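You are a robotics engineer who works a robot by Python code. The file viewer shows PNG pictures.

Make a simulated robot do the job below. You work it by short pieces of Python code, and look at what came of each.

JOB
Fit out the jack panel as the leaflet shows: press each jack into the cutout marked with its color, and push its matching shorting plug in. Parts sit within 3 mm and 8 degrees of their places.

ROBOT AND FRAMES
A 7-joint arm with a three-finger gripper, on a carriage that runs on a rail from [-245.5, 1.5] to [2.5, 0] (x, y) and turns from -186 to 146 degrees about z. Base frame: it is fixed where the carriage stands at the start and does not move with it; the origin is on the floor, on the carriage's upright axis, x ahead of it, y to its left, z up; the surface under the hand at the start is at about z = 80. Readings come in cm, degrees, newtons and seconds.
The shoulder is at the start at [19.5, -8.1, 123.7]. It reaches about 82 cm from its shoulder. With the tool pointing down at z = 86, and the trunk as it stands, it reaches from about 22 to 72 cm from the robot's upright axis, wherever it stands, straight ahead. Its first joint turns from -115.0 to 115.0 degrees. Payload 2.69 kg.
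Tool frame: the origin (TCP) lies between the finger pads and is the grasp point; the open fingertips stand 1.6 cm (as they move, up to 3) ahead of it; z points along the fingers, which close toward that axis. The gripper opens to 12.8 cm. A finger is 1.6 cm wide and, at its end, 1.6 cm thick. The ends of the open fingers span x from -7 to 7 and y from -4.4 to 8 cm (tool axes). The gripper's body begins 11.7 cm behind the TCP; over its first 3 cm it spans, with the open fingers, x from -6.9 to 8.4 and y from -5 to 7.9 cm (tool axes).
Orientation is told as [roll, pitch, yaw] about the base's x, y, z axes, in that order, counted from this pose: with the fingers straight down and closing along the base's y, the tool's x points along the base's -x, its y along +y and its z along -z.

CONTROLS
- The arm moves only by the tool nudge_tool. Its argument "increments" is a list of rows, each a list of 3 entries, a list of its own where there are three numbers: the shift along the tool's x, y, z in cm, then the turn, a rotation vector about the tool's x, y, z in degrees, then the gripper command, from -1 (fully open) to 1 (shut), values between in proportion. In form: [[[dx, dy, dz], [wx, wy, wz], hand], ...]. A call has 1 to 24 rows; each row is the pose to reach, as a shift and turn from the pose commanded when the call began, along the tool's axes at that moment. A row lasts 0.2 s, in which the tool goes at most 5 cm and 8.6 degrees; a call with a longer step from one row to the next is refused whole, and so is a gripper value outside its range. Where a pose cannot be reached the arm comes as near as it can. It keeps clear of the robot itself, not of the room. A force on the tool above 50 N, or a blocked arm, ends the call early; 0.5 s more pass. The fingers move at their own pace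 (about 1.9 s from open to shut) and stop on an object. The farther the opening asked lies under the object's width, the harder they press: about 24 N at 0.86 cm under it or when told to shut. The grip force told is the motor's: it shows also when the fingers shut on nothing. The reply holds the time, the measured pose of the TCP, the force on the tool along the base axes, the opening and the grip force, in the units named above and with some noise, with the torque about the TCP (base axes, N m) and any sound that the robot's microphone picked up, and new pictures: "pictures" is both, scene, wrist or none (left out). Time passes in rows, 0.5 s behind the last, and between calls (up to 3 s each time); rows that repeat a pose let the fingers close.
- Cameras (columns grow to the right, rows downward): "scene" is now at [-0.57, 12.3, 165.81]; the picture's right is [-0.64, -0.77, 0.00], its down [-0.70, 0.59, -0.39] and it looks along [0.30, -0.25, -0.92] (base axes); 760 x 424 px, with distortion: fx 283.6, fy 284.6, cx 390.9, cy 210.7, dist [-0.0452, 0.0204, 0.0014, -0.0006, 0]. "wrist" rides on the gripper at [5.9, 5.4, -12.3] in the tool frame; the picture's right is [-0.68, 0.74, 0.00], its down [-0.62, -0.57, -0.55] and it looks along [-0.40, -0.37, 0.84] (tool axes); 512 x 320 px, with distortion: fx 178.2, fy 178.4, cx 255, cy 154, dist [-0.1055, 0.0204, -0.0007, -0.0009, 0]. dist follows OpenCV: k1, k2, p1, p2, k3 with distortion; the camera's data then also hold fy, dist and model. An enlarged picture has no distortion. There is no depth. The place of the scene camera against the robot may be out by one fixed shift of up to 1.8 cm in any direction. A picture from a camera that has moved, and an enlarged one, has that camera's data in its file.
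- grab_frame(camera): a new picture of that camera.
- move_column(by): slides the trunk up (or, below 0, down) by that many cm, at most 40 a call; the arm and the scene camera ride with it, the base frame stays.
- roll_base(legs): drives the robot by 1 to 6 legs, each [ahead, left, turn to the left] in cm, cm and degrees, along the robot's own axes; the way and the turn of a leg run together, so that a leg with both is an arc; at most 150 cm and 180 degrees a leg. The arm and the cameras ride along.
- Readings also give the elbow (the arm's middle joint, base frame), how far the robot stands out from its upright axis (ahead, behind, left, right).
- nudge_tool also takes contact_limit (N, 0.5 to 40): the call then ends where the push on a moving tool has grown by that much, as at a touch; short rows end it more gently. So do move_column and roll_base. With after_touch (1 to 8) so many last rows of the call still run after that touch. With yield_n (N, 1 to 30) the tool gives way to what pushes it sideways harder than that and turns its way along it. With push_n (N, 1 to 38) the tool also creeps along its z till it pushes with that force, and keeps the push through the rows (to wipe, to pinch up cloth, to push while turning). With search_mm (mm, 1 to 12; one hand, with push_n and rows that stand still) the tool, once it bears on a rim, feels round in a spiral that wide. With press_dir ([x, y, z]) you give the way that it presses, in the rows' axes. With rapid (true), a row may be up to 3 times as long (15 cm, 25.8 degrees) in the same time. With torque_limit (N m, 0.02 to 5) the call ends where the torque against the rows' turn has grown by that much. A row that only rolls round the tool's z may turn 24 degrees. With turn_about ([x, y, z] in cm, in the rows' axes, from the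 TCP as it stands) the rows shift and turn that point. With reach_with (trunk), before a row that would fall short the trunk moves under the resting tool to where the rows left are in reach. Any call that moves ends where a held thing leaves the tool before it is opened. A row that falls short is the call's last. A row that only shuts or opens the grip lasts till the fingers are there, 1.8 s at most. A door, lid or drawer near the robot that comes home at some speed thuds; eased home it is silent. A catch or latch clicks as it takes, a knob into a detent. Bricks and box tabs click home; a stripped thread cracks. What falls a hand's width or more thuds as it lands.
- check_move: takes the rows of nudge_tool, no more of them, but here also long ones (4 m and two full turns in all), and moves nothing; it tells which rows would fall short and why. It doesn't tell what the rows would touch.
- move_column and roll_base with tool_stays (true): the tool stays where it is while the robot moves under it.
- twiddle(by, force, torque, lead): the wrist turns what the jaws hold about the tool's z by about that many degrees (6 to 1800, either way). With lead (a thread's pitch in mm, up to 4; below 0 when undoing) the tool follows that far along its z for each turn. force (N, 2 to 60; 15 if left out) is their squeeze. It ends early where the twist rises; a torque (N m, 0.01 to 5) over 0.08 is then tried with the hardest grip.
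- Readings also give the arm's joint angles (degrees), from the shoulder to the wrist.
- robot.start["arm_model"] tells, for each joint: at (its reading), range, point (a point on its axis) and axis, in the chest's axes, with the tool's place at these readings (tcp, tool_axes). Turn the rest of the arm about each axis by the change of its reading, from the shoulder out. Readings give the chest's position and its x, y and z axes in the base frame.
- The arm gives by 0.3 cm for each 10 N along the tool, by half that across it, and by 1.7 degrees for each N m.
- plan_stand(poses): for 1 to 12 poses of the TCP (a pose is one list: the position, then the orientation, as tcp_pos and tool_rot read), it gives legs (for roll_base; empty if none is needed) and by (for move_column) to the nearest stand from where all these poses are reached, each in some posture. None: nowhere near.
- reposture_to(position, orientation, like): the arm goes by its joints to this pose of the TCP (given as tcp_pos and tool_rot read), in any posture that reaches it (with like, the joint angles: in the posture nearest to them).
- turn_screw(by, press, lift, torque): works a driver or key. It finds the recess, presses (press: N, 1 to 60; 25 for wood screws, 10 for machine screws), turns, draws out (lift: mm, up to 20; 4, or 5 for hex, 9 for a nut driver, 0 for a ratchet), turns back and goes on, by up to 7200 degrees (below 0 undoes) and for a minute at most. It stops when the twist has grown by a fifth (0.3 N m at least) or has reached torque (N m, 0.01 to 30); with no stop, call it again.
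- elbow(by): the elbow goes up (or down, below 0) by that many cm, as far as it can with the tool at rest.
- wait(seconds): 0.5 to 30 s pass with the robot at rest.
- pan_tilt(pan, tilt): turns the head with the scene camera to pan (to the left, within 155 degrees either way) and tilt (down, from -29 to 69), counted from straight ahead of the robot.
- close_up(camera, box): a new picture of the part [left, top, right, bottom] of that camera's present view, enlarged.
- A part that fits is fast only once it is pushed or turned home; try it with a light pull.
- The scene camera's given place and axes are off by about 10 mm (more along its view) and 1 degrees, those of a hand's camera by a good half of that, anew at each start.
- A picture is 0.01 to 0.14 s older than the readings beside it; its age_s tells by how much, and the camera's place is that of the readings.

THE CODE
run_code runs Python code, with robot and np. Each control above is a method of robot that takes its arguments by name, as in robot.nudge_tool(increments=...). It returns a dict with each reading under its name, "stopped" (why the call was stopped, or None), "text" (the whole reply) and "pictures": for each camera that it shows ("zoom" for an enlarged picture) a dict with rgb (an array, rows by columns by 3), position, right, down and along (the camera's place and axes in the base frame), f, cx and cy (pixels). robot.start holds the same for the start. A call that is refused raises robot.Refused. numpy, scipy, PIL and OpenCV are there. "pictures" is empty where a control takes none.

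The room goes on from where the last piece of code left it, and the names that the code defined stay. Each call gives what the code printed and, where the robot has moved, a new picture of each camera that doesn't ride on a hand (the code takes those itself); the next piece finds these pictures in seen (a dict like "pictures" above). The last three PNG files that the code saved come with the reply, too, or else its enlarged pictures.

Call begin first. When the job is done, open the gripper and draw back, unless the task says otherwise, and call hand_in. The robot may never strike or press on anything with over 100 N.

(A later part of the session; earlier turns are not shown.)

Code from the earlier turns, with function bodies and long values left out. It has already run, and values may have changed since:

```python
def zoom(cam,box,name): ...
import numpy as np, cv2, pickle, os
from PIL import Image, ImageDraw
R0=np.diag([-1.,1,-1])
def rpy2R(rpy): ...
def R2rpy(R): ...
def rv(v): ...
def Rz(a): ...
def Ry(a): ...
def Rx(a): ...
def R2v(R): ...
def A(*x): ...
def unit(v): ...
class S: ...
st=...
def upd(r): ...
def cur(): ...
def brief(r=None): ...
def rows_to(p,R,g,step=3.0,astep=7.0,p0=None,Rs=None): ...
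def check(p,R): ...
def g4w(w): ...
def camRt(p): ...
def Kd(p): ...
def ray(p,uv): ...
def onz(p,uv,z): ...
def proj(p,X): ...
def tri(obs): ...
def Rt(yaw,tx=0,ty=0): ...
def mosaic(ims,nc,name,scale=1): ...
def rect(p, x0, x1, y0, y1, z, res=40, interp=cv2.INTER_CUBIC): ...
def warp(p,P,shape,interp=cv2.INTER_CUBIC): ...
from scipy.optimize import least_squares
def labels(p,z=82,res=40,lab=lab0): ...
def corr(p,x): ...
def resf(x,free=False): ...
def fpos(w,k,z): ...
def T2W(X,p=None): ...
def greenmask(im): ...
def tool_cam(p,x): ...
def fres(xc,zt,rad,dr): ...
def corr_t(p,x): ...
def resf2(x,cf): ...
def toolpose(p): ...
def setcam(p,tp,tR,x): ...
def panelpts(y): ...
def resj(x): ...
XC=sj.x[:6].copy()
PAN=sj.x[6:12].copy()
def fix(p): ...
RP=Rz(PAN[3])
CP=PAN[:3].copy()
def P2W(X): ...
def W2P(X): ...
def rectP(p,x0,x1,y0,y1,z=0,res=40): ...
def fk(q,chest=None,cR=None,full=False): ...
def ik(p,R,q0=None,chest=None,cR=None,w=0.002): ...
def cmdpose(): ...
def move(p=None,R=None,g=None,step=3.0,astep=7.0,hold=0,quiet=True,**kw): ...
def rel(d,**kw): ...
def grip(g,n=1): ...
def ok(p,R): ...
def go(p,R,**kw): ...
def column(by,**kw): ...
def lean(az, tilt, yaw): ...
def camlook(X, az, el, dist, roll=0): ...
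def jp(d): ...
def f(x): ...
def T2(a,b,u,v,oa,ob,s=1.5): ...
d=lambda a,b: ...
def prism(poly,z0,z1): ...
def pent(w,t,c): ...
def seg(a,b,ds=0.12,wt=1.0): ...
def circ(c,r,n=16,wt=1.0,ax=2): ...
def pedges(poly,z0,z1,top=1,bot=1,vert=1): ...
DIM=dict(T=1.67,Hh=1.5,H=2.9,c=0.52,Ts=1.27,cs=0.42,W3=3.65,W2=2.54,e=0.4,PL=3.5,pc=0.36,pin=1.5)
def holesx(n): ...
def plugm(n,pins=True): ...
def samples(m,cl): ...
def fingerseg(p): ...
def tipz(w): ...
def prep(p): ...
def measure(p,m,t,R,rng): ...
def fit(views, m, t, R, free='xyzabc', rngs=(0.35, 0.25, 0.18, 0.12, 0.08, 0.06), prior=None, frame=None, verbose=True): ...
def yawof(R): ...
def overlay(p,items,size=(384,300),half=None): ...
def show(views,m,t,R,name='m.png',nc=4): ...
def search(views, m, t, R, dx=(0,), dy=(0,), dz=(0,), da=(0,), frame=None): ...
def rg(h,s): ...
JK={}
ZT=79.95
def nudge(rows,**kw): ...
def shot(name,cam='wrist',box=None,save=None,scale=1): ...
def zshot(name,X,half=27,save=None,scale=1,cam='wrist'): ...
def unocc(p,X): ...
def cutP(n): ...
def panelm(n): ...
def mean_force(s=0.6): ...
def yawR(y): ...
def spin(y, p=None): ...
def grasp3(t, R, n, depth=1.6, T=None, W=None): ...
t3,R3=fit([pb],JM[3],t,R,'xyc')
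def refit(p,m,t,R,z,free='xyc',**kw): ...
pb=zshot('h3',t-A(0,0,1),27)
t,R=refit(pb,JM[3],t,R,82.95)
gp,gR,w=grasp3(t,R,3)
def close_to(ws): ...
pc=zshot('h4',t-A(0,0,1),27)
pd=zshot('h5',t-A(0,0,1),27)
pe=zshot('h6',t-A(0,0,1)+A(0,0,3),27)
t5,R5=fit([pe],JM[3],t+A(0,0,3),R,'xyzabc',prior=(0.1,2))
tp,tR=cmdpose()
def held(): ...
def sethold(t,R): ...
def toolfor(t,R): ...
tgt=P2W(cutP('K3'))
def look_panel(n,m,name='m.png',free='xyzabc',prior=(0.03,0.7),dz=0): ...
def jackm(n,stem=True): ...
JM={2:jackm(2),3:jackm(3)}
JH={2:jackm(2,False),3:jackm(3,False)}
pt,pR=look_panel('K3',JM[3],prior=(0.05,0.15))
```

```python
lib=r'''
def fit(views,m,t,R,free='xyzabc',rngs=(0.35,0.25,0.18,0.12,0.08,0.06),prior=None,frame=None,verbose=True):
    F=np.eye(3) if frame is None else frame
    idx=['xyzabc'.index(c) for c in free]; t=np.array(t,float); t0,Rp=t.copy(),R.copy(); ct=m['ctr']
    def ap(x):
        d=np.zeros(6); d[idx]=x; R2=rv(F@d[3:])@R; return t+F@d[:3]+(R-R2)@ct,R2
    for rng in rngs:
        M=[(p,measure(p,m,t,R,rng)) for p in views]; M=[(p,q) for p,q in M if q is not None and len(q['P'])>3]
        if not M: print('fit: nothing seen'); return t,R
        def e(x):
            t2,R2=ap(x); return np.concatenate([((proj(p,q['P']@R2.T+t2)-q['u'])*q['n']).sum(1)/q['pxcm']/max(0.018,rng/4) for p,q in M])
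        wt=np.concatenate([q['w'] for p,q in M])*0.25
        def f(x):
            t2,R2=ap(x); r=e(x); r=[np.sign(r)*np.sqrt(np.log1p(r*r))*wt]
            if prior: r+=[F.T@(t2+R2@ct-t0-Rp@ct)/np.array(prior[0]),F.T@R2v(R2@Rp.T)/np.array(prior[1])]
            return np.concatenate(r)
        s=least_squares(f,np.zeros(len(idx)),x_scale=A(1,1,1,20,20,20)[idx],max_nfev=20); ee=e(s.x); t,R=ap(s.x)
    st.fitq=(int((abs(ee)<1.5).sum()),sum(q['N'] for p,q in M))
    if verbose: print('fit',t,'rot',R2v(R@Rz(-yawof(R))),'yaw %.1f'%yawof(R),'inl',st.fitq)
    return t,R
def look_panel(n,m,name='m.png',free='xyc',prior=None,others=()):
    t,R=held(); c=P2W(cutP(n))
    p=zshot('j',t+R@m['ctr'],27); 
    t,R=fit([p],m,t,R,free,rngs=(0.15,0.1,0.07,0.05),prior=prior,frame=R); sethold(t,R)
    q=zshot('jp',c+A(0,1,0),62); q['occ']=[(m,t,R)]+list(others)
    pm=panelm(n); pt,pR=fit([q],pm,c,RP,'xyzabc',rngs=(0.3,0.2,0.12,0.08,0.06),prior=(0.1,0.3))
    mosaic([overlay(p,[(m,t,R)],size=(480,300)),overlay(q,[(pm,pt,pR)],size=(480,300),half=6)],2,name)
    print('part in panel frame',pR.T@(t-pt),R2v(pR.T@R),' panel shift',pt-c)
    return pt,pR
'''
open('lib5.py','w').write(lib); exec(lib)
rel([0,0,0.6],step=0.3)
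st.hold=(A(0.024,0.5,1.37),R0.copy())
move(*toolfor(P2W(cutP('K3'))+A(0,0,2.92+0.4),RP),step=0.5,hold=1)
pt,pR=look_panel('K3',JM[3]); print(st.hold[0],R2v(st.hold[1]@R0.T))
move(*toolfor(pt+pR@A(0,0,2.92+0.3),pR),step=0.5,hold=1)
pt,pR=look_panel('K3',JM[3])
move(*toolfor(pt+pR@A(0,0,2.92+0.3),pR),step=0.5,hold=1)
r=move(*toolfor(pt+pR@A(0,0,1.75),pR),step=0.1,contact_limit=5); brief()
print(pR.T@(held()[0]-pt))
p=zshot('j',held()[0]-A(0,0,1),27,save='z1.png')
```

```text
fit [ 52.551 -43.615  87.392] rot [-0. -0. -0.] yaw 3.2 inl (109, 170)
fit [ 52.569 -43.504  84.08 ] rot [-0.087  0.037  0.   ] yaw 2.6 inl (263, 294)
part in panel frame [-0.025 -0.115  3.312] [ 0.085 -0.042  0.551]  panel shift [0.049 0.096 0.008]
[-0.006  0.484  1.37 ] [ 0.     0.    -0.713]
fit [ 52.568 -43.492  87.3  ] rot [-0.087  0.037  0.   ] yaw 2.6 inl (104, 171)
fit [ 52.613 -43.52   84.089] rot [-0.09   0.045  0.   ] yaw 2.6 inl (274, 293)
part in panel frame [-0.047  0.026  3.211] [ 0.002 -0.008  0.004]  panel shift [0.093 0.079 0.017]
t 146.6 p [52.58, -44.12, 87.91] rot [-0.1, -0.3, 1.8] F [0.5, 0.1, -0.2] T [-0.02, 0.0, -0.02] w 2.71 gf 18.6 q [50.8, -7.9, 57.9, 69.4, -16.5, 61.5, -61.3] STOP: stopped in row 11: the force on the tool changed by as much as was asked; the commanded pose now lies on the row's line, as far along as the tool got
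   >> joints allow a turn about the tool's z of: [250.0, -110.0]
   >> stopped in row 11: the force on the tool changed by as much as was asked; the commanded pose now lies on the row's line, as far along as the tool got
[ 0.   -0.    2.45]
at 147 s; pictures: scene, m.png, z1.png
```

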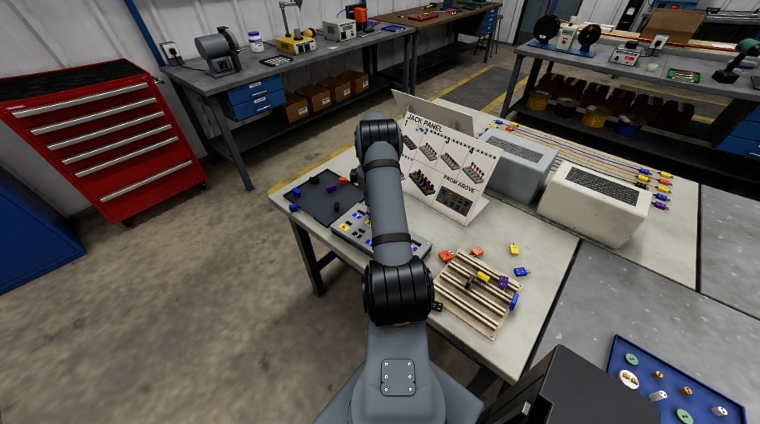

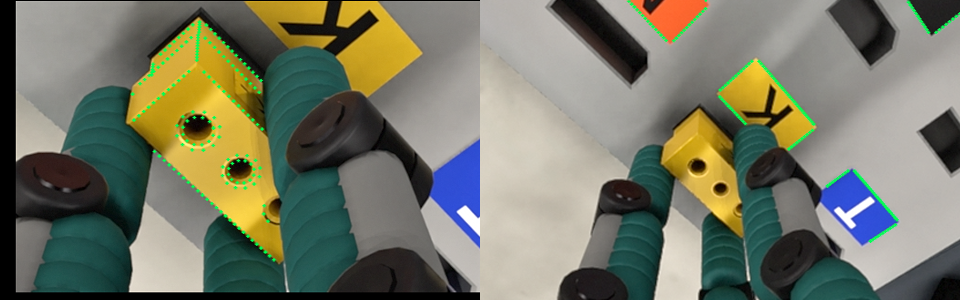

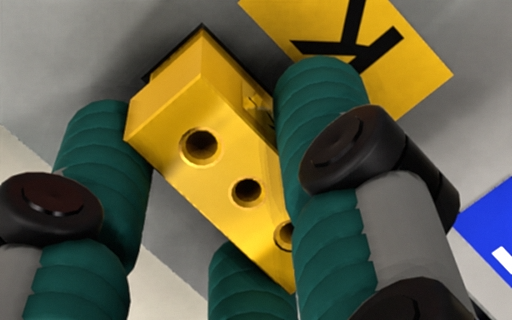

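```python
def sounds(r): return [l for l in r['text'].split('\n') if any(k in l.lower() for k in ('sound','click','thud','heard','crack','left the'))]
def press_steps(n,dz=0.12,fmax=22,d=A(0,0,-1)):
    for i in range(n):
        p0,Rs=cmdpose(); dd=list(map(float,Rs.T@d*dz))
        r=nudge([[dd,[0,0,0],st.grip]]*3); F=np.array(r.get('mean force',r['ft_force']))
        print('cmd z %.2f'%cmdpose()[0][2],'meas',r['tcp_pos'],'F',F,'T',r['ft_torque'],sounds(r),r['stopped'] or '')
        if abs(F@d)>fmax or r['stopped']: break
press_steps(9)
p=zshot('j',held()[0]-A(0,0,1),27,save='z1.png')
```

```text
cmd z 87.79 meas [52.58, -44.11, 87.91] F [-0.02 -0.39  2.45] T [0.02, -0.02, -0.01] [] 
cmd z 87.67 meas [52.58, -44.11, 87.91] F [0.15 0.33 4.31] T [0.04, -0.03, 0.03] [] 
cmd z 87.55 meas [52.54, -44.18, 87.81] F [-0.42 -0.13  7.06] T [0.05, -0.01, 0.03] [] 
cmd z 87.43 meas [52.69, -44.07, 87.61] F [0.09 0.18 5.08] T [0.01, 0.0, -0.02] [] 
cmd z 87.31 meas [52.63, -44.02, 87.66] F [0.68 0.71 4.71] T [0.07, -0.01, 0.01] [] 
cmd z 87.19 meas [52.63, -44.02, 87.62] F [0.15 0.7  7.89] T [0.05, 0.05, 0.05] [] 
cmd z 87.07 meas [52.63, -43.95, 87.66] F [-0.27  0.56  9.8 ] T [0.07, 0.02, 0.01] [] 
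cmd z 86.95 meas [52.63, -43.95, 87.65] F [-0.31  0.53 10.47] T [0.08, 0.04, 0.01] [] 
cmd z 86.83 meas [52.63, -43.95, 87.61] F [-0.9   0.5  11.39] T [0.12, 0.02, 0.05] []
at 153 s; pictures: scene, z1.png
```

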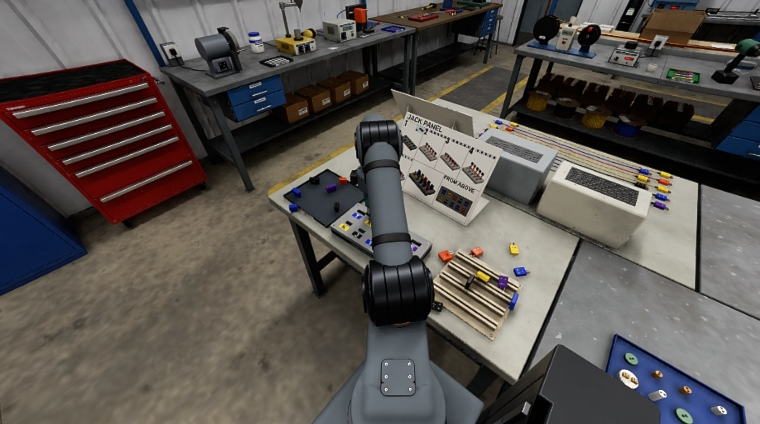

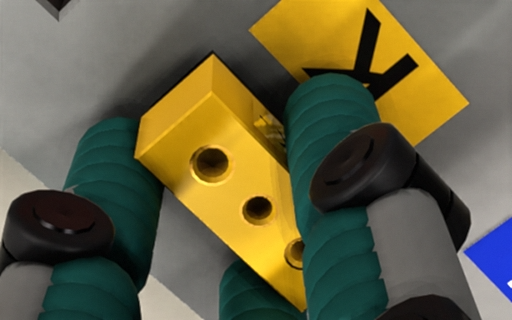

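```python
press_steps(8,dz=0.15,fmax=24)
p=zshot('j',cur()[0]-A(0,0,2.3),27,save='z1.png'); brief()
```

```text
cmd z 86.68 meas [52.59, -44.14, 87.42] F [-0.13  0.54 14.1 ] T [0.1, 0.02, 0.03] [] 
cmd z 86.53 meas [52.63, -44.14, 87.28] F [-0.9   0.44 17.27] T [0.14, 0.01, -0.01] [] 
cmd z 86.38 meas [52.63, -44.14, 87.24] F [-0.62  1.04 19.55] T [0.18, 0.04, 0.01] [] 
cmd z 86.23 meas [52.58, -44.09, 87.02] F [ 0.02  0.29 15.46] T [0.09, 0.08, 0.02] ['heard: snap'] 
cmd z 86.08 meas [52.58, -44.09, 87.02] F [-0.36  1.12 18.64] T [0.13, 0.07, 0.02] [] 
cmd z 87.02 meas [52.58, -44.09, 87.02] F [-0.71  0.88 20.59] T [0.13, 0.12, 0.02] [] 
cmd z 86.87 meas [52.58, -44.09, 87.02] F [-0.98  1.09 24.03] T [0.19, 0.2, 0.04] [] 
t 157.8 p [52.58, -44.09, 87.02] rot [-0.1, -0.4, 1.7] F [-0.5, 1.1, 23.8] T [0.19, 0.2, 0.04] w 2.71 gf 18.9 q [50.6, -7.7, 59.6, 68.6, -16.0, 60.3, -61.0] STOP: None
   >> mean force: [-0.98, 1.09, 24.03]
   >> joints allow a turn about the tool's z of: [250.0, -110.0]
at 158 s; pictures: scene, z1.png
```

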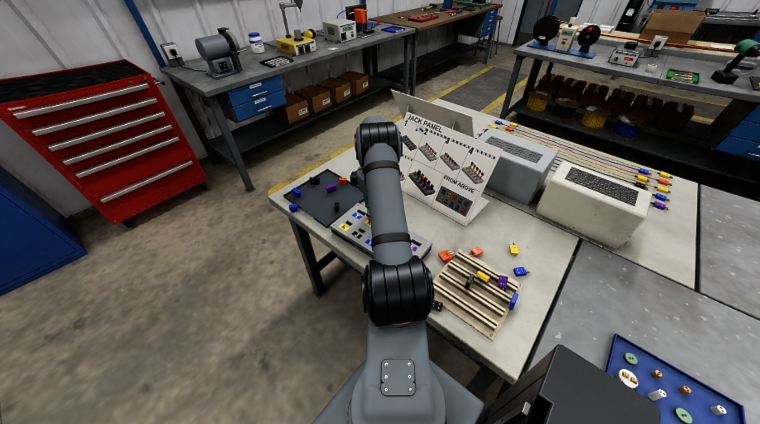

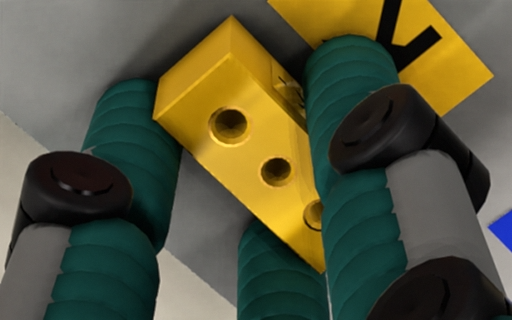

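```python
src=open('lib4.py').read().replace("elif r['stopped'] or special or e>1.0 or ea>4:","elif r['stopped'] or special or ((e>1.0 or ea>4) and np.linalg.norm(r['ft_force'])<6):")
i0=src.index('def nudge'); i1=src.index('def shot'); exec(src[i0:i1]); open('lib4.py','w').write(src)
st.cmd=(A(52.58,-44.09,85.93),st.cmd[1])
rel([0,0,1.1],step=0.3,hold=2); print(st.r.get('mean force'),st.r['tcp_pos'])
rel([0,0,0.25],step=0.3,hold=2); print(st.r.get('mean force'),st.r['tcp_pos'])
rel([0,0,-0.2],step=0.3,hold=1)
grip(g4w(5)); st.lock=False; st.cmd=None
rel([0,0,3]); move(hold=1)
def check_seat(n,m,z,V=None,name='m.png'):
    c=P2W(cutP(n)); p=zshot('s',c+A(0,0,z),36); pm=panelm(n); p['occ']=[(m,c+A(0,0,z),RP)]
    pt,pR=fit([p],pm,c,RP,'xyzabc',rngs=(0.3,0.2,0.12,0.08,0.06),prior=(0.1,0.2),verbose=False); p['occ']=[]
    t,R=fit([p],m,pt+pR@A(0,0,z),pR,'z',rngs=(0.4,0.3,0.2,0.1,0.07),frame=pR,verbose=False)
    print(n,'height over panel %.2f'%((t-pt)@pR[:,2]),st.fitq)
    Image.fromarray(overlay(p,[(m,t,R),(pm,pt,pR)],size=(480,360),half=3.5)).save(name)
check_seat('K3',JH[3],1.5)
```

```text
[0.6, -0.01, 1.55] [52.59, -44.1, 87.02]
[0.82, -0.49, -4.63] [52.59, -44.1, 87.02]
K3 height over panel 1.52 (165, 222)
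at 162 s; pictures: scene, m.png
```

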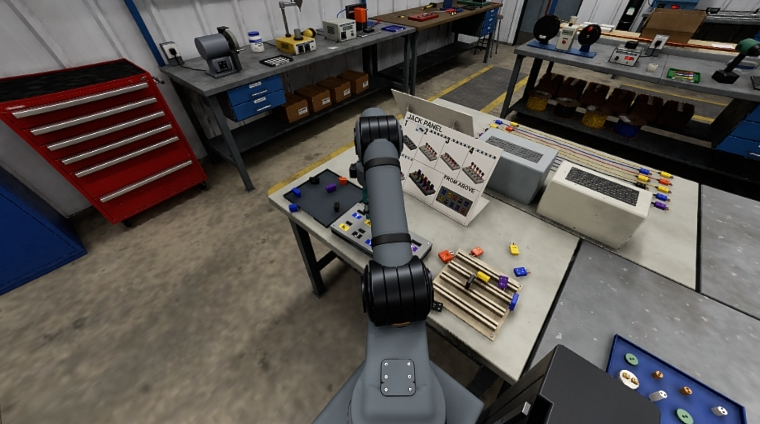

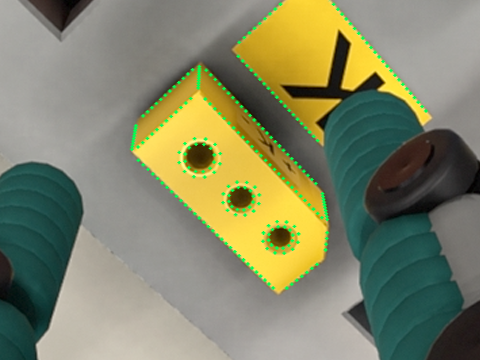

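```python
s=dict(seen['scene']); 
cs=np.array([(405,112),(500,157),(466,232),(383,176)],float)
def f(x):
    o=A(x[0],x[1],ZT); ex=Rz(x[2])@A(1,0,0); up=Rz(x[2])@A(0,-np.sin(np.radians(x[3])),np.cos(np.radians(x[3])))
    X=np.array([o+ex*x[4]+up*x[5],o+up*x[5],o,o+ex*x[4]]); f.X=X
    return (proj(s,X)-cs).ravel()
so=least_squares(f,[26,-65,0,20,42,30]); print(so.x,np.abs(so.fun).max()); print(f.X)
a=st.shots['t0'];b=st.shots['w1'];c=st.shots['w0']
print(onz(b,A(138,173)/2,ZT),onz(c,A(258,262)/2,ZT),onz(b,A(410,384)/2,ZT),onz(c,A(458,410)/2,ZT))
def pinch(ctr,az,tilt,span,flip=False):
    # ctr: where the two tip centres' midpoint should be at touch
    r=(span/2+0.8)/0.866; w=2*(r-0.8); R=lean(az,tilt,az-90+(180 if flip else 0))
    return np.array(ctr)-R@A(0,-0.5*r,tipz(w)),R,w
def mintilt(ctr,az,span):
    for tilt in range(0,80,2):
        p,R,w=pinch(ctr,az,tilt,span); wc=p-R[:,2]*28
        d=np.hypot(wc[0]-8.3,wc[1])
        if d<15.7+52.5-0.5: return tilt,wc,d
for n,az,sp in [('E3',-19.2,4.05),('T3',0,1.68),('T3',-15,1.68),('J3',-52.7,4.05),('J3',-45,4.05),('N3',0,1.68),('N3',-25,1.68),('N3',-35,1.68),('N3',-89,4.05),('N3',-65,4.05),('N2',-52.7,2.94),('T2',-37.5,2.94),('J2',-48.5,1.68)]:
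    print(n,az,mintilt(JK[n][0]-A(0,0,1),az,sp))
```

```text
[ 26.044 -60.83   -6.562  23.799  44.043  29.049] 1.2712457919732287
[[ 68.458 -77.509 106.529]
 [ 24.704 -72.475 106.529]
 [ 26.044 -60.83   79.95 ]
 [ 69.798 -65.863  79.95 ]]
[ 26.042 -65.671  79.95 ] [ 26.369 -65.453  79.95 ] [ 68.318 -67.578  79.95 ] [ 67.583 -66.602  79.95 ]
E3 -19.2 (42, array([ 61.478, -40.922, 105.717]), np.float64(67.10057452203918))
T3 0 (52, array([ 65.029, -36.288, 101.504]), np.float64(67.3421022361193))
T3 -15 (46, array([ 67.89 , -30.846, 103.82 ]), np.float64(67.10025736532019))
J3 -52.7 (72, array([ 71.751, -23.59 ,  93.076]), np.float64(67.69412720605817))
J3 -45 (64, array([ 70.164, -27.346,  96.894]), np.float64(67.63849926678131))
N3 0 None
N3 -25 (68, array([ 50.805, -52.243,  94.17 ]), np.float64(67.35032360974976))
N3 -35 (62, array([ 54.376, -48.894,  96.987]), np.float64(67.18370975518289))
N3 -89 None
N3 -65 (72, array([ 63.897, -38.351,  92.876]), np.float64(67.54178110998923))
N2 -52.7 (50, array([ 65.647, -35.965, 102.608]), np.float64(67.69194340669736))
T2 -37.5 (28, array([ 71.799, -22.052, 109.269]), np.float64(67.21870613331))
J2 -48.5 (14, array([ 64.964, -36.103, 111.676]), np.float64(67.1878222805088))
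at 162 s; pictures: none, as the robot has not moved
```

```python
go([55,-36,103],yawR(-60)); grip(g4w(7.5))
column(-9); print(st.r['chest position'],st.r['tcp_pos'])
t,R=JK['E3']; t=A(t[0],t[1],83.15)
def pinchW(t,R,n,tilt,az,depth=1.0,off=None):
    # across the head's length; the contact sits on the flat part of the chamfered end
    u=A(np.cos(np.radians(az)),np.sin(np.radians(az)),0); far=(R[:,1]@u)>0
    o=(0.05 if far else 0.45) if off is None else off
    return pinch(t+u*o-A(0,0,depth),az,tilt,DIM['W%d'%n]+DIM['e'])
gp,gR,w=pinchW(t,R,3,43,yawof(R)+90); print(gp,w)
go([62,-40,93],lean(-19,25,-109))
print(check(gp,gR))
go(gp+A(-1,0.3,4),gR,quiet=False); st.lock=True
p=zshot('h',t-A(0,0,1),50,save='z1.png')
p=zshot('h',t-A(0,0,1),27); t,R=refit(p,JM[3],t,R,83.15); fit([p],JM[3],t,R,'xyzc'); show([p],JM[3],t,R)
```

```text
[2.28, -0.07, 106.03] [54.94, -35.96, 93.91]
[ 79.174 -47.084  84.854] 4.924249422632794
every row is in reach
t 171.3 p [78.25, -46.78, 88.82] rot [43.0, -0.1, -109.1] F [-0.1, 0.1, -0.3] T [-0.02, 0.02, 0.0] w 7.47 gf 0.2 q [33.6, 5.7, 64.3, 49.1, 20.9, 33.0, 40.1] STOP: None
   >> joints allow a turn about the tool's z of: [130.0, -230.0]
   err [ 0.076  0.004 -0.034] 0.13
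fit: nothing seen
fit: nothing seen
at 171 s; pictures: scene, z1.png, m.png
```

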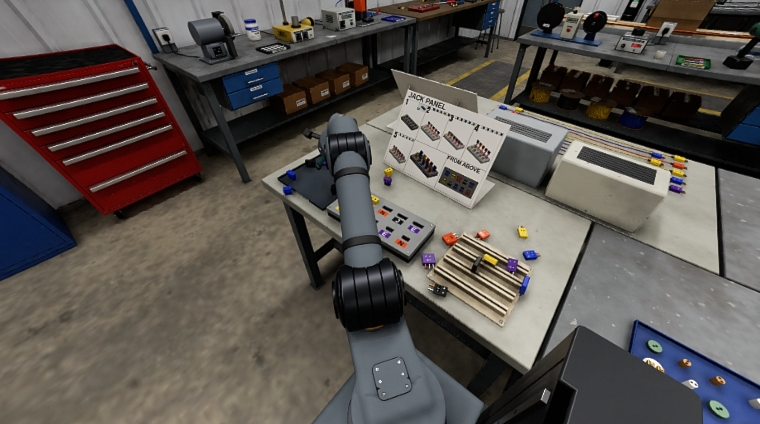

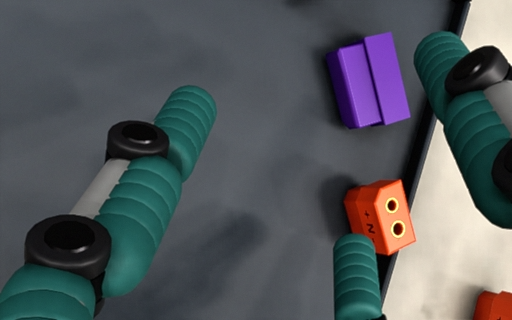

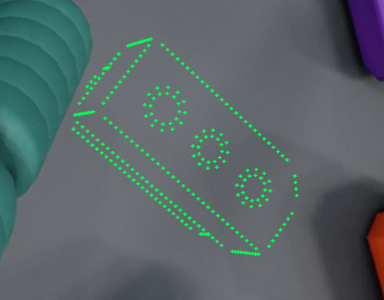

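```python
p=shot('w',save='w.png',scale=2)
print(onz(st.shots['h'],[[500,30]],81))
q=zshot('sc',A(78,-45,82),45,cam='scene',save='z1.png')
print(st.r['text'])
```

```text
[ 85.078 -52.781  81.   ]
t: 171.3
tcp_pos: [78.25, -46.78, 88.82]
tool_rot: [43.0, -0.1, -109.1]
ft_force: [-0.1, 0.1, -0.3]
ft_torque: [-0.02, 0.02, 0.0]
grip_width: 7.47
grip_force: 0.2
joint angles: [33.6, 5.7, 64.3, 49.1, 20.9, 33.0, 40.1]
elbow: [42.63, -26.28, 115.37]
joints allow a turn about the tool's z of: [130.0, -230.0]
trunk travel left (down, up): [-67.6, 31.4]
robot x, y, heading: [2.51, 0.03, 0.0]
stands out: [81.7, 268.8, 23.7, 51.7]
chest position: [2.31, -0.07, 106.03]
chest axes: [[1.0, 0.0, -0.0001], [0.0, 1.0, 0.0001], [0.0001, -0.0001, 1.0]]
head pan, tilt: [-50.0, 44.9]
at 171 s; pictures: w.png, z1.png
```

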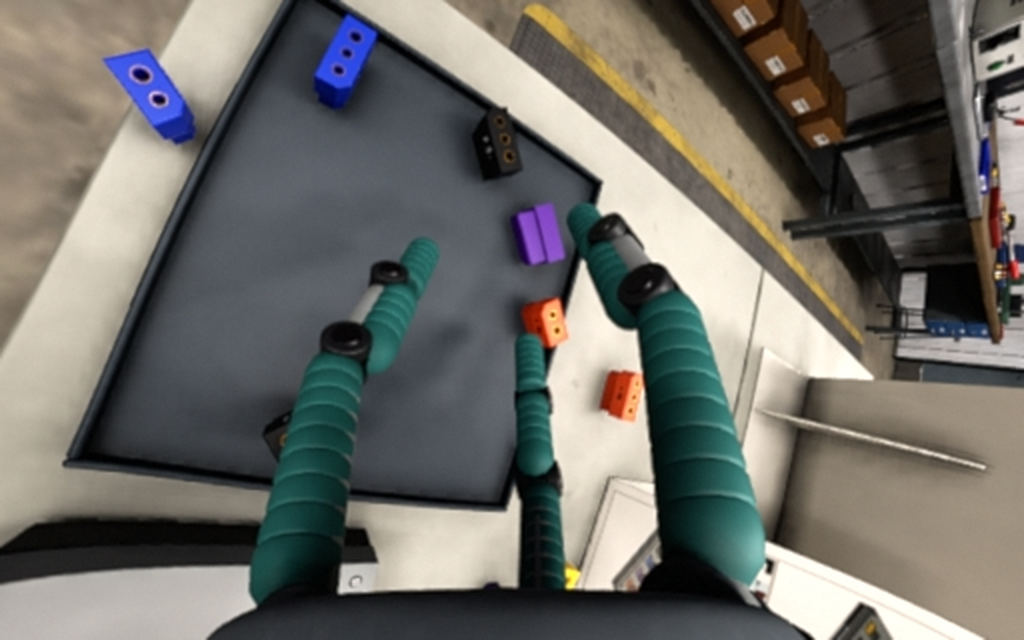

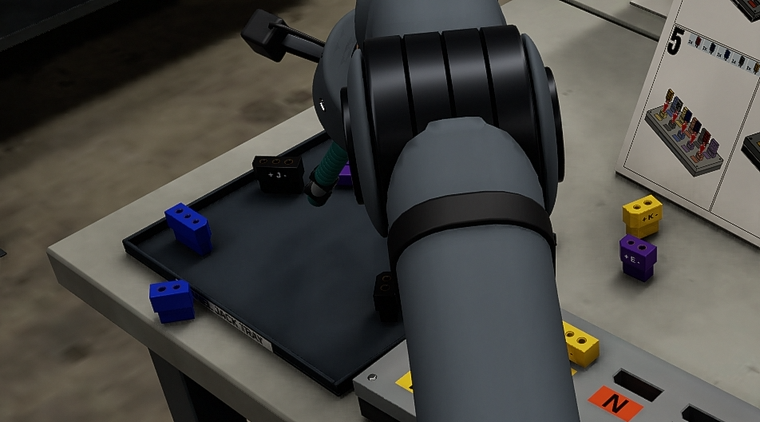

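```python
st.lock=False
rel([-2,0.7,6],step=0.8)
def simpath(p0,Rs,p1,R1,q0,n=12,pr=True):
    q=np.array(q0,float); Q=[]
    for i in range(n+1):
        s_=i/n; q,e=ik(p0+(p1-p0)*s_,Rs@rv(R2v(Rs.T@R1)*s_),q); Q.append(q)
        if pr: print(i,q.round(0),round(e,2))
    return np.array(Q)
Q=simpath(gp+A(-1,0.3,4),gR,A(62,-40,93),lean(-19,25,-109),[33.6, 5.7, 64.3, 49.1, 20.9, 33.0, 40.1],n=6)
Q=simpath(A(62,-40,93),lean(-19,25,-109),A(55,-36,94),yawR(-60),Q[-1],n=6)
brief()
```

```text
0 [34.  6. 64. 49. 21. 33. 40.] 0.0
1 [33.  7. 57. 60. 21. 32. 39.] 0.0
2 [33.  8. 52. 68. 20. 33. 39.] 0.0
3 [32. 10. 47. 74. 17. 34. 39.] 0.0
4 [32. 11. 42. 80. 14. 36. 40.] 0.0
5 [31. 12. 38. 85. 10. 39. 41.] 0.0
6 [31. 13. 34. 89.  7. 42. 42.] 0.0
0 [31. 13. 34. 89.  7. 42. 42.] 0.0
1 [33. 10. 34. 86.  2. 49. 35.] 0.0
2 [35.  8. 35. 83. -3. 57. 28.] 0.0
3 [36.  6. 35. 80. -8. 64. 20.] 0.0
4 [ 37.   4.  36.  77. -14.  71.  13.] 0.0
5 [ 37.   2.  37.  75. -19.  77.   6.] 0.0
6 [ 38.   0.  37.  73. -24.  83.  -1.] 0.0
t 173.2 p [76.16, -45.94, 94.91] rot [43.1, -0.2, -109.1] F [0.1, 0.1, 0.1] T [-0.03, -0.02, -0.03] w 7.47 gf 0.1 q [32.9, 7.4, 53.5, 57.5, 19.2, 36.0, 39.9] STOP: None
   >> joints allow a turn about the tool's z of: [130.0, -230.0]
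at 173 s; pictures: scene
```

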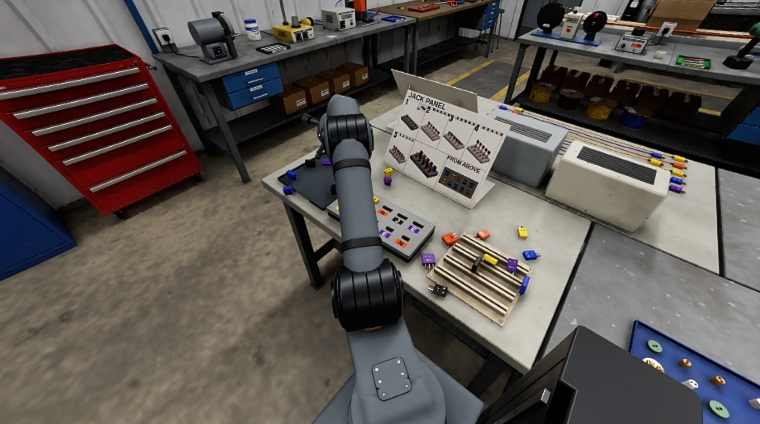

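```python
src=open('lib4.py').read().replace("    st.grip=rows[-1][2]\n","    st.grip=rows[-1][2]\n    if sounds(r): print('   SOUND',sounds(r),'t',r['t'])\n")
i0=src.index('def nudge'); i1=src.index('def shot'); exec(src[i0:i1]); open('lib4.py','w').write(src)
move(A(80,-48,95),lean(-30,45,-120),step=1,astep=3)
X=A(85.5,-51.5,81)
p=zshot('e1',X,27,save='z1.png',scale=2)
Image.fromarray(rect(p,81,92,-57,-46,81.6,res=50)).save('z2.png'); brief()
```

```text
t 174.7 p [80.1, -47.97, 94.9] rot [44.8, 0.3, -120.3] F [-0.5, -0.6, 0.8] T [-0.01, 0.05, 0.0] w 7.47 gf 0.0 q [28.4, 8.5, 65.3, 33.7, -2.8, 42.6, 67.8] STOP: None
   >> joints allow a turn about the tool's z of: [110.0, -240.0]
at 175 s; pictures: scene, z1.png, z2.png
```

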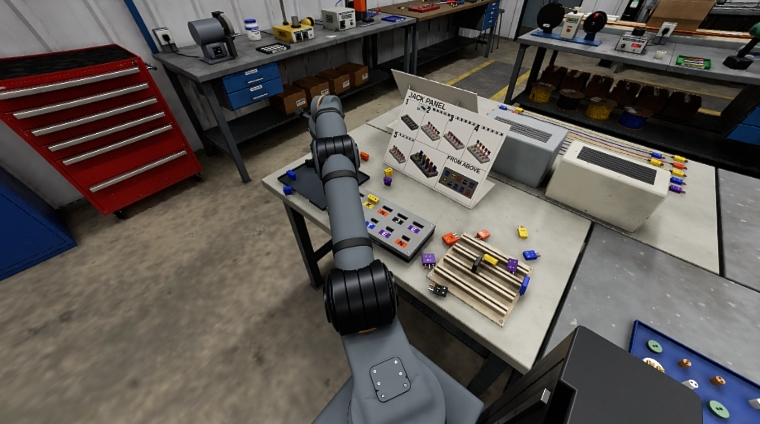

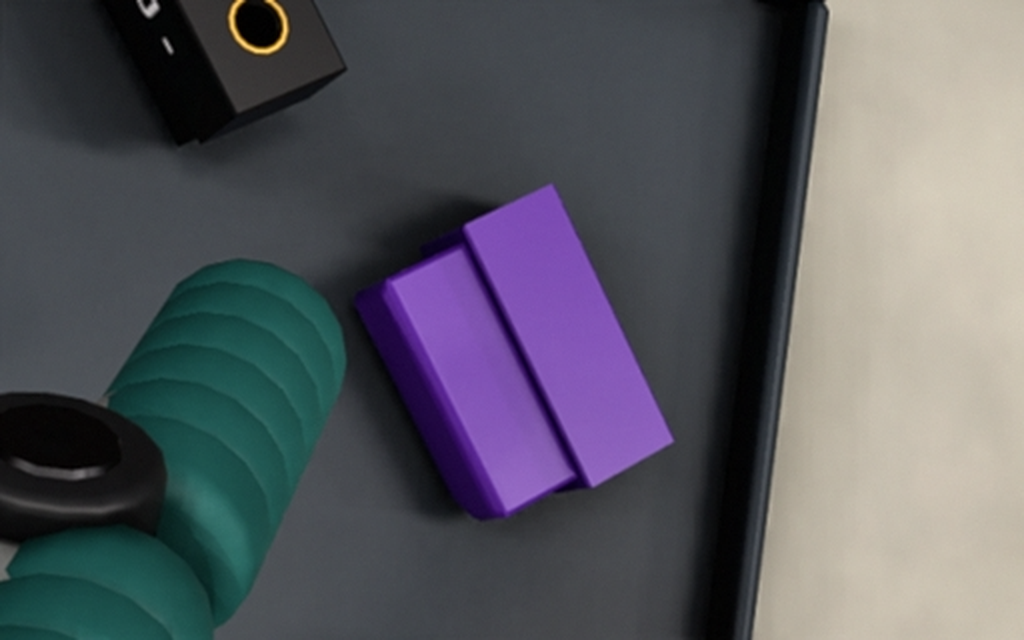

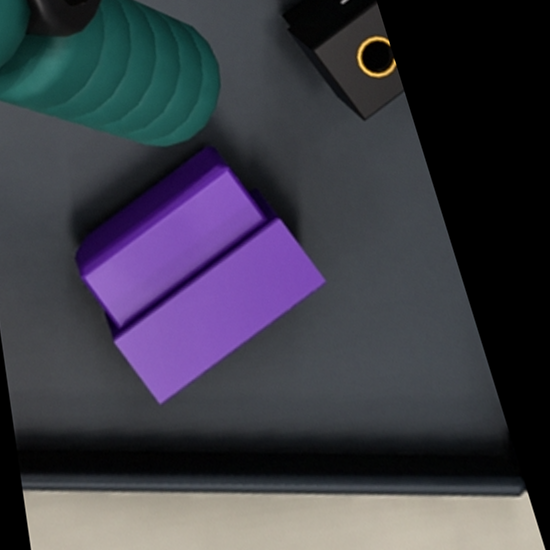

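```python
def lying(az,up):
    # part frame for a part whose +z points to azimuth az; up=+1: chamfer side up
    z=A(np.cos(np.radians(az)),np.sin(np.radians(az)),0); y=A(0,0,up); return np.array([np.cross(y,z),y,z]).T
tE,RE=fit([st.shots['e1']],JM[3],A(85.87,-52.85,81.0),lying(-53,-1),'xyc'); print(fit([st.shots['e1']],JM[3],tE,RE,'xyzabc')[0]); JK['E3']=(tE,RE)
def slow(p,R=None,**kw):
    R=cmdpose()[1] if R is None else R
    kw.setdefault('step',0.8); kw.setdefault('astep',2.5)
    return go(p,R,**kw)
t,R=JK['T3']; t=A(t[0],t[1],83.15)
gp,gR,w=pinch(t+A(-0.3,0,-0.9),0,53,1.68); print(gp,w)
slow(A(80,-40,99),lean(-10,50,-100),step=1.5); grip(g4w(5)); column(-4)
slow(gp+A(-1,0,6),gR); print(check(gp,gR)); brief()
st.lock=True
p=zshot('h',t-A(0,0,1),27); t,R=refit(p,JM[3],t,R,83.15); fit([p],JM[3],t,R,'xyzc'); show([p],JM[3],t,R)
```

```text
fit [ 85.808 -52.714  81.   ] rot [72.25  53.665  0.   ] yaw -143.4 inl (139, 220)
fit [ 85.71  -52.58   81.199] rot [76.2   56.326  0.098] yaw -143.5 inl (180, 220)
[ 85.71  -52.58   81.199]
[ 86.757 -36.288  84.296] 2.1875288683602774
every row is in reach
t 182.0 p [85.7, -36.24, 90.31] rot [52.8, 0.2, -89.9] F [-0.6, -0.5, -0.1] T [-0.02, -0.04, -0.03] w 4.99 gf 0.0 q [37.2, -4.9, 63.6, 45.8, 40.9, 39.0, 13.2] STOP: None
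   >> joints allow a turn about the tool's z of: [160.0, -210.0]
fit [ 88.348 -36.255  83.15 ] rot [ 0.  0. -0.] yaw 179.5 inl (95, 118)
fit [ 88.193 -36.156  83.42 ] rot [ 0.  0. -0.] yaw 179.1 inl (94, 114)
at 182 s; pictures: scene, m.png
```

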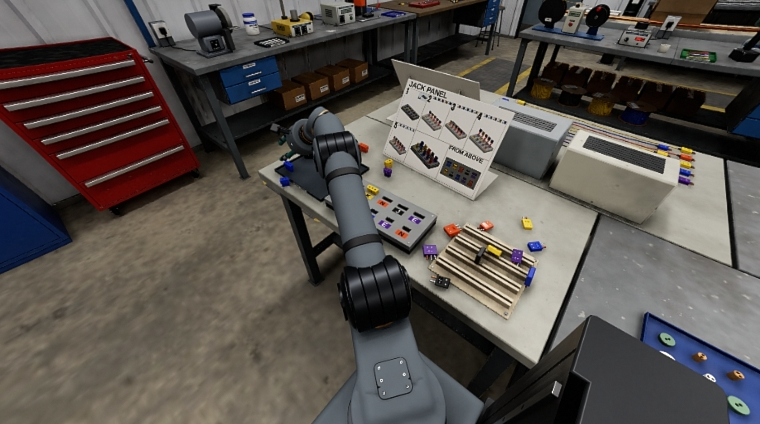

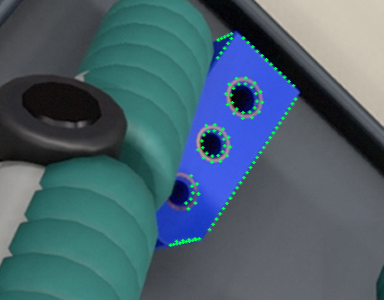

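```python
ZJ=83.28
t,R=refit(p,JM[3],t,R,ZJ)
gp,gR,w=pinch(t+R@A(0.1,0,0)-A(0,0,0.9),yawof(R)+180,53,1.68)
slow(gp+A(0,0,2.5),gR,step=0.5,contact_limit=4)
pa=zshot('h',t-A(0,0,1),27); t,R=refit(pa,JM[3],t,R,ZJ)
gp,gR,w=pinch(t+R@A(0.1,0,0)-A(0,0,0.9),yawof(R)+180,53,1.68)
r=slow(gp,gR,step=0.3,contact_limit=3); brief()
pb=zshot('h',t-A(0,0,1),27); t2,R2=refit(pb,JM[3],t,R,ZJ)
mosaic([overlay(pa,[(JM[3],t,R)]),overlay(pb,[(JM[3],t2,R2)],half=3.5)],2,'m.png')
```

```text
fit [ 88.273 -36.209  83.28 ] rot [ 0.  0. -0.] yaw 179.4 inl (101, 117)
fit [ 88.171 -36.264  83.28 ] rot [0. 0. 0.] yaw 179.5 inl (164, 213)
t 186.3 p [86.94, -36.33, 84.42] rot [53.0, -0.3, -90.3] F [-0.3, -1.0, 0.0] T [0.0, 0.0, -0.01] w 4.99 gf 0.1 q [36.7, -5.2, 72.7, 40.1, 46.3, 35.0, 9.7] STOP: None
   >> joints allow a turn about the tool's z of: [160.0, -200.0]
fit [ 88.096 -36.183  83.28 ] rot [ 0.  0. -0.] yaw 179.4 inl (251, 289)
at 186 s; pictures: scene, m.png
```

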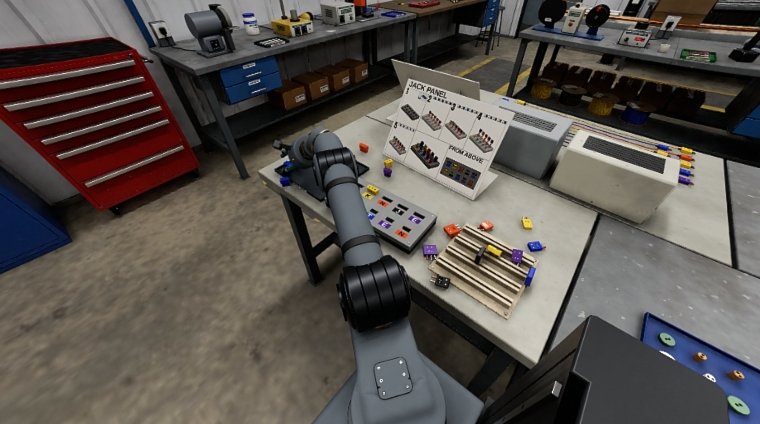

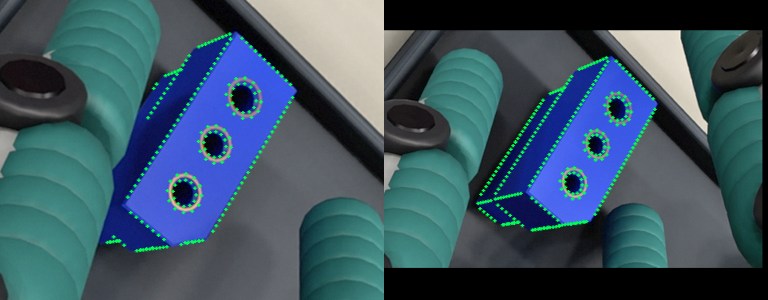

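```python
t,R=t2,R2
gp,gR,w=pinch(t+R@A(0.1,0,0)-A(0,0,0.9),yawof(R)+180,53,1.68); move(gp,gR,step=0.3)
ims=[]
for x in [w+1.0,w+0.45,w+0.1,w-0.25,w-0.6]:
    r=grip(g4w(x),2); print(round(x,2),r['grip_width'],r['grip_force'],r.get('mean force'))
    ims.append(overlay(zshot('h',t-A(0,0,1),27),[(JM[3],t,R)],size=(300,260),half=3.5))
mosaic(ims,5,'m.png')
```

```text
3.19 3.21 0.2 [-0.04, 0.22, 0.02]
2.64 2.59 0.0 [-0.3, 0.07, 0.47]
2.29 2.27 0.1 [-0.1, 0.14, 0.04]
1.94 2.14 5.9 [-0.13, 0.22, 0.35]
1.59 2.14 12.0 [-0.05, 0.07, -0.22]
at 195 s; pictures: scene, m.png
```

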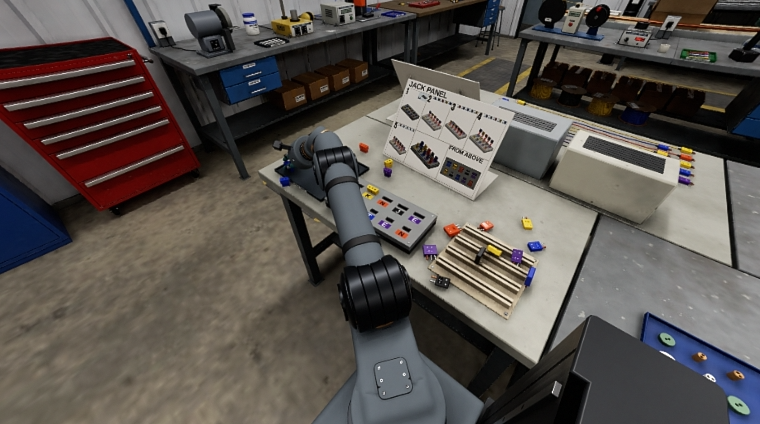

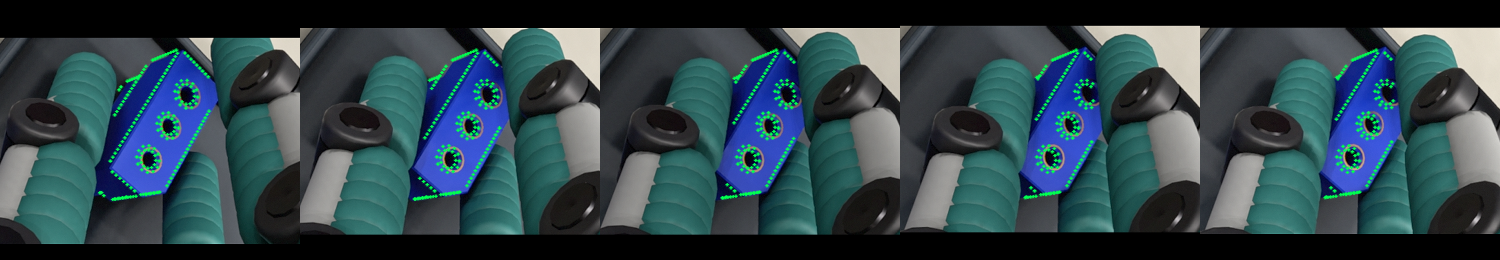

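```python
p=zshot('h',t-A(0,0,1),27); t,R=fit([p],JM[3],t,R,'xyc',rngs=(0.2,0.12,0.08,0.05)); sethold(t,R)
slow(cmdpose()[0]+A(-0.5,0,4),step=0.5)
t,R=held(); p=zshot('h',t-A(0,0,1),27); t2,R2=fit([p],JM[3],t,R,'xyzabc',rngs=(0.2,0.12,0.08,0.05),prior=(0.1,5)); brief()
# knuckle positions from the three-fold symmetry of earlier pictures
def toolcam(p):
    return setcam(p,np.zeros(3),np.eye(3),XC)
def sym(p,uvs,s):
    q=toolcam(p); M=np.zeros((2,2)); b=np.zeros(2)
    def f(x): return np.concatenate([proj(q,unit(fpos(1,k,0))*x[0]+A(0,0,x[1]))[0]-np.array(uv)/s for k,uv in enumerate(uvs) if uv])
    so=least_squares(f,[5,-2]); return so.x,np.abs(so.fun).max()
print('open',sym(st.shots['w1'],[(690,200),(305,278),(542,447)],2),sym(st.shots['w1'],[(765,258),(232,352),(548,535)],2),sym(st.shots['w1'],[(750,570),(255,590),None],2))
print('4.45',sym(st.shots['g0.3'],[(1205-768,200),(1090-768,220),(1162-768,278)],1.5),sym(st.shots['g0.3'],[(1220-768,243),(1066-768,268),(1166-768,343)],1.5),sym(st.shots['g0.3'],[(1290-768,420),(1000-768,440),None],1.5))
print('shut',sym(st.shots['g1.0'],[(1170-768,700-480),(1125-768,712-480),None],1.5),sym(st.shots['g1.0'],[(1178-768,752-480),(1118-768,765-480),(1160-768,808-480)],1.5))
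show([p],JM[3],t2,R2)
```

```text
fit [ 88.214 -36.277  83.28 ] rot [0. 0. 0.] yaw 179.8 inl (96, 130)
fit [ 87.707 -36.273  87.29 ] rot [-0.187 -0.331 -0.001] yaw 179.8 inl (97, 128)
t 197.5 p [86.38, -36.19, 88.51] rot [53.0, -0.3, -90.2] F [-0.4, 0.5, -0.6] T [0.0, 0.07, 0.0] w 2.08 gf 11.0 q [36.5, -4.8, 66.2, 44.8, 43.4, 36.5, 12.0] STOP: None
   >> joints allow a turn about the tool's z of: [160.0, -210.0]
open (array([ 8.064, -2.012]), np.float64(1.491581479196185)) (array([ 8.06 , -6.374]), np.float64(2.8879014407596344)) (array([  4.672, -11.637]), np.float64(3.830731442360957))
4.45 (array([ 3.575, -0.862]), np.float64(2.1440068856479684)) (array([ 3.798, -5.065]), np.float64(2.6769924251477732)) (array([  3.906, -11.351]), np.float64(0.23510458266872547))
shut (array([ 1.509, -0.952]), np.float64(1.2290997782180852)) (array([ 1.69 , -5.407]), np.float64(5.4359270309911665))
at 198 s; pictures: scene, m.png
```

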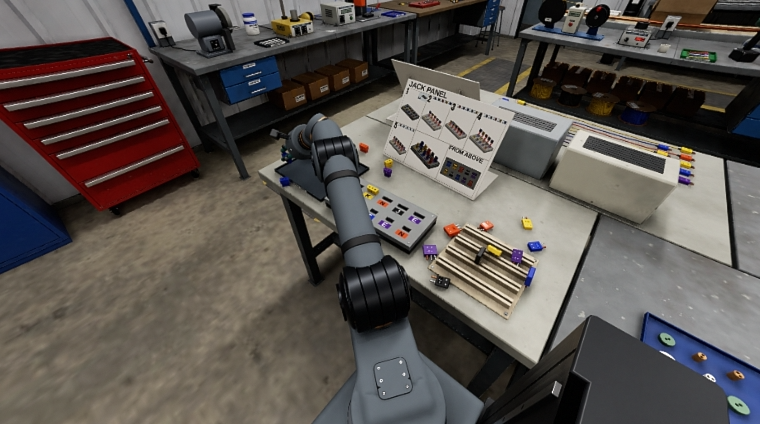

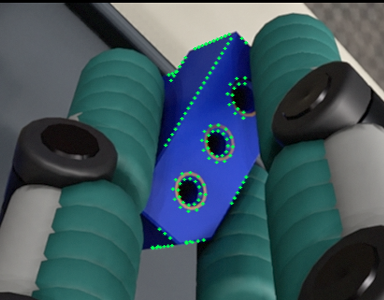

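```python
lib=r'''
def fingerpts(w):
    zt=tipz(w); S=[]
    for k in range(3):
        a=fpos(w,k,zt); o=unit(fpos(w,k,0)); b=a-A(0,0,2.6); k1=a+o*0.6-A(0,0,3.0); k2=a+o*0.8-A(0,0,7.3); ba=o*3.9-A(0,0,11.6)
        S+=[(a,b,0.8,'ABC'[k]+'tip'),(k1,k1,1.1,'ABC'[k]+'k1'),(a+o*0.3-A(0,0,3.8),k2,1.05,'ABC'[k]+'mid'),(k2,ba,1.25,'ABC'[k]+'prox')]
    return S
def fingerseg(p):
    return [(p['tp']+p['tR']@a,p['tp']+p['tR']@b,r+0.06) for a,b,r,n in fingerpts(p['gw'])]
def handspheres(w):
    S=fingerpts(w)+[(A(0,0,-15.5),A(0,0,-28),5.3,'body'),(A(6.2,5.6,-13.5),A(6.2,5.6,-13.5),2.9,'cam')]
    P=[];Rr=[];N=[]
    for a,b,r,n in S:
        k=int(np.ceil(np.linalg.norm(b-a)/(r*0.4)))+1
        for s in np.linspace(0,1,k): P.append(a+(b-a)*s); Rr.append(r); N.append(n)
    for a in np.radians(np.arange(0,360,20)): P.append(A(4.2*np.cos(a),4.2*np.sin(a),-12.6)); Rr.append(0.9); N.append('palm')
    return np.array(P),np.array(Rr),N
def box(lo,hi,t=np.zeros(3),R=np.eye(3)):
    lo=np.array(lo,float);hi=np.array(hi,float); return (t+R@((lo+hi)/2),R,(hi-lo)/2)
def jbox(n,t,R): W=DIM['W%d'%n]/2+0.2; return box((-W,-0.84,-2.92),(W,0.84,0),t,R)
def pbox(n,t,R): W=DIM['W%d'%n]/2; return box((-W,-0.635,0),(W,0.635,3.5),t,R)
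ENV=dict(table=box((-250,-150,70),(98,-28.3,ZT)),panel=box((-16.5,-9.1,-4.2),(16.5,5.95,0),CP,RP),
 tray=box((65.2,-56,79),(92.4,-32.2,80.36)),rimF=box((65.2,-32.6,79),(92.4,-32.1,81.0)),rimB=box((65.2,-56.1,79),(92.4,-55.6,81.0)),rimL=box((65.1,-56,79),(65.6,-32.2,81.0)),rimR=box((92,-56,79),(92.5,-32.2,81.0)),
 leaflet=box((0,-1,0),(42.5,0,30),A(26,-65.3,ZT),Rz(-1.8)@Rx(18)),rack=box((0.5,-54,79),(23.3,-32.7,82.0)),box1=box((-25,-110,79),(30,-84,98)))
def envs(skip=()):
    E=dict(ENV)
    for n,(t,R) in JK.items(): E['j'+n]=jbox(int(n[1]),t,R)
    for n,(t,R) in PL.items(): E['p'+n]=pbox(int(n[1]),t,R)
    return {k:v for k,v in E.items() if k not in skip}
def sdbox(P,b):
    q=np.abs((P-b[0])@b[1])-b[2]; return np.linalg.norm(np.maximum(q,0),axis=1)+np.minimum(q.max(1),0)
def clear(p,R,w=None,skip=(),top=3,extra=None):
    w=st.r['grip_width'] if w is None else w
    P,Rr,N=handspheres(w)
    if extra is not None: P=np.vstack([P,extra]); Rr=np.r_[Rr,np.zeros(len(extra))]; N=N+['held']*len(extra)
    P=P@R.T+p; out=[]
    for k,b in envs(skip).items():
        d=sdbox(P,b)-Rr; i=d.argmin(); out.append((round(float(d[i]),2),k,N[i]))
    return sorted(out)[:top]
def pathclear(p,R,skip=(),w=None,extra=None):
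    p0,Rs=cmdpose(); p=np.array(p,float); v=R2v(Rs.T@R); n=int(max(np.linalg.norm(p-p0)/1.0,np.linalg.norm(v)/4))+1
    return min(clear(p0+(p-p0)*s,Rs@rv(v*s),w,skip,1,extra)[0] for s in np.linspace(0,1,n+1)[1:])
st.skip=(); st.extra=None
def safe(p,R=None,mind=1.0,**kw):
    # checked move; slow when near things
    R=cmdpose()[1] if R is None else R
    c=pathclear(p,R,st.skip,extra=st.extra)
    if c[0]<mind: raise RuntimeError('too near: %s'%(c,))
    if c[0]<7: kw.setdefault('step',0.8); kw.setdefault('astep',2.5 if np.linalg.norm(R2v(cmdpose()[1].T@R)[:2])>5 else 5)
    else: kw.setdefault('step',1.6); kw.setdefault('astep',5)
    return go(p,R,**kw)
def carry(name,kind):
    n=int(name[1]); W=DIM['W%d'%n]/2
    C=np.array([[x,y,z] for x in (-W,0,W) for y in (-.7,.7) for z in ((-2.92,0) if kind=='j' else (-1.5,0,3.5))])
    st.extra=C@st.hold[1].T+st.hold[0]; st.skip=(kind+name,)
def drop(): st.extra=None; st.skip=()
'''
PL={}
open('lib6.py','w').write(lib); exec(lib)
JK['K3']=(P2W(cutP('K3')+A(0,0,1.5)),RP)
JK['K2']=(A(60.5,-61.9,82.9),Rz(60)); JK['E2']=(A(57.5,-57.3,82.9),Rz(0))
for n in ['J3','N2','J2']: JK[n]=(A(JK[n][0][0],JK[n][0][1],ZJ),JK[n][1])
carry('T3','j'); st.lock=False
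print(clear(*cmdpose(),skip=st.skip,extra=st.extra))
safe(cmdpose()[0]+A(-4,0,7))
ST=A(42,-54.5,ZT+2.92); Rs_=Rz(-25)@held()[1]
gp,gR=toolfor(ST,Rs_); print(clear(gp,gR,4,skip=st.skip,top=4),check(gp,gR))
safe(gp+A(0,0,13),gR); safe(gp+A(0,0,1.0),gR,mind=0.5); brief()
```

```text
[(4.0, 'tray', 'held'), (4.16, 'rimR', 'held'), (4.41, 'table', 'held')]
[(0.75, 'panel', 'Bprox'), (0.82, 'table', 'Btip'), (7.7, 'rack', 'body'), (8.68, 'leaflet', 'Ctip')] every row is in reach
t 210.4 p [40.77, -53.87, 84.89] rot [52.9, -0.2, -115.4] F [-0.3, 0.1, -0.8] T [0.01, 0.02, -0.02] w 2.08 gf 11.7 q [79.3, -7.6, 36.4, 125.8, 107.8, 49.0, -83.8] STOP: None
   >> joints allow a turn about the tool's z of: [250.0, -90.0]
at 210 s; pictures: scene
```

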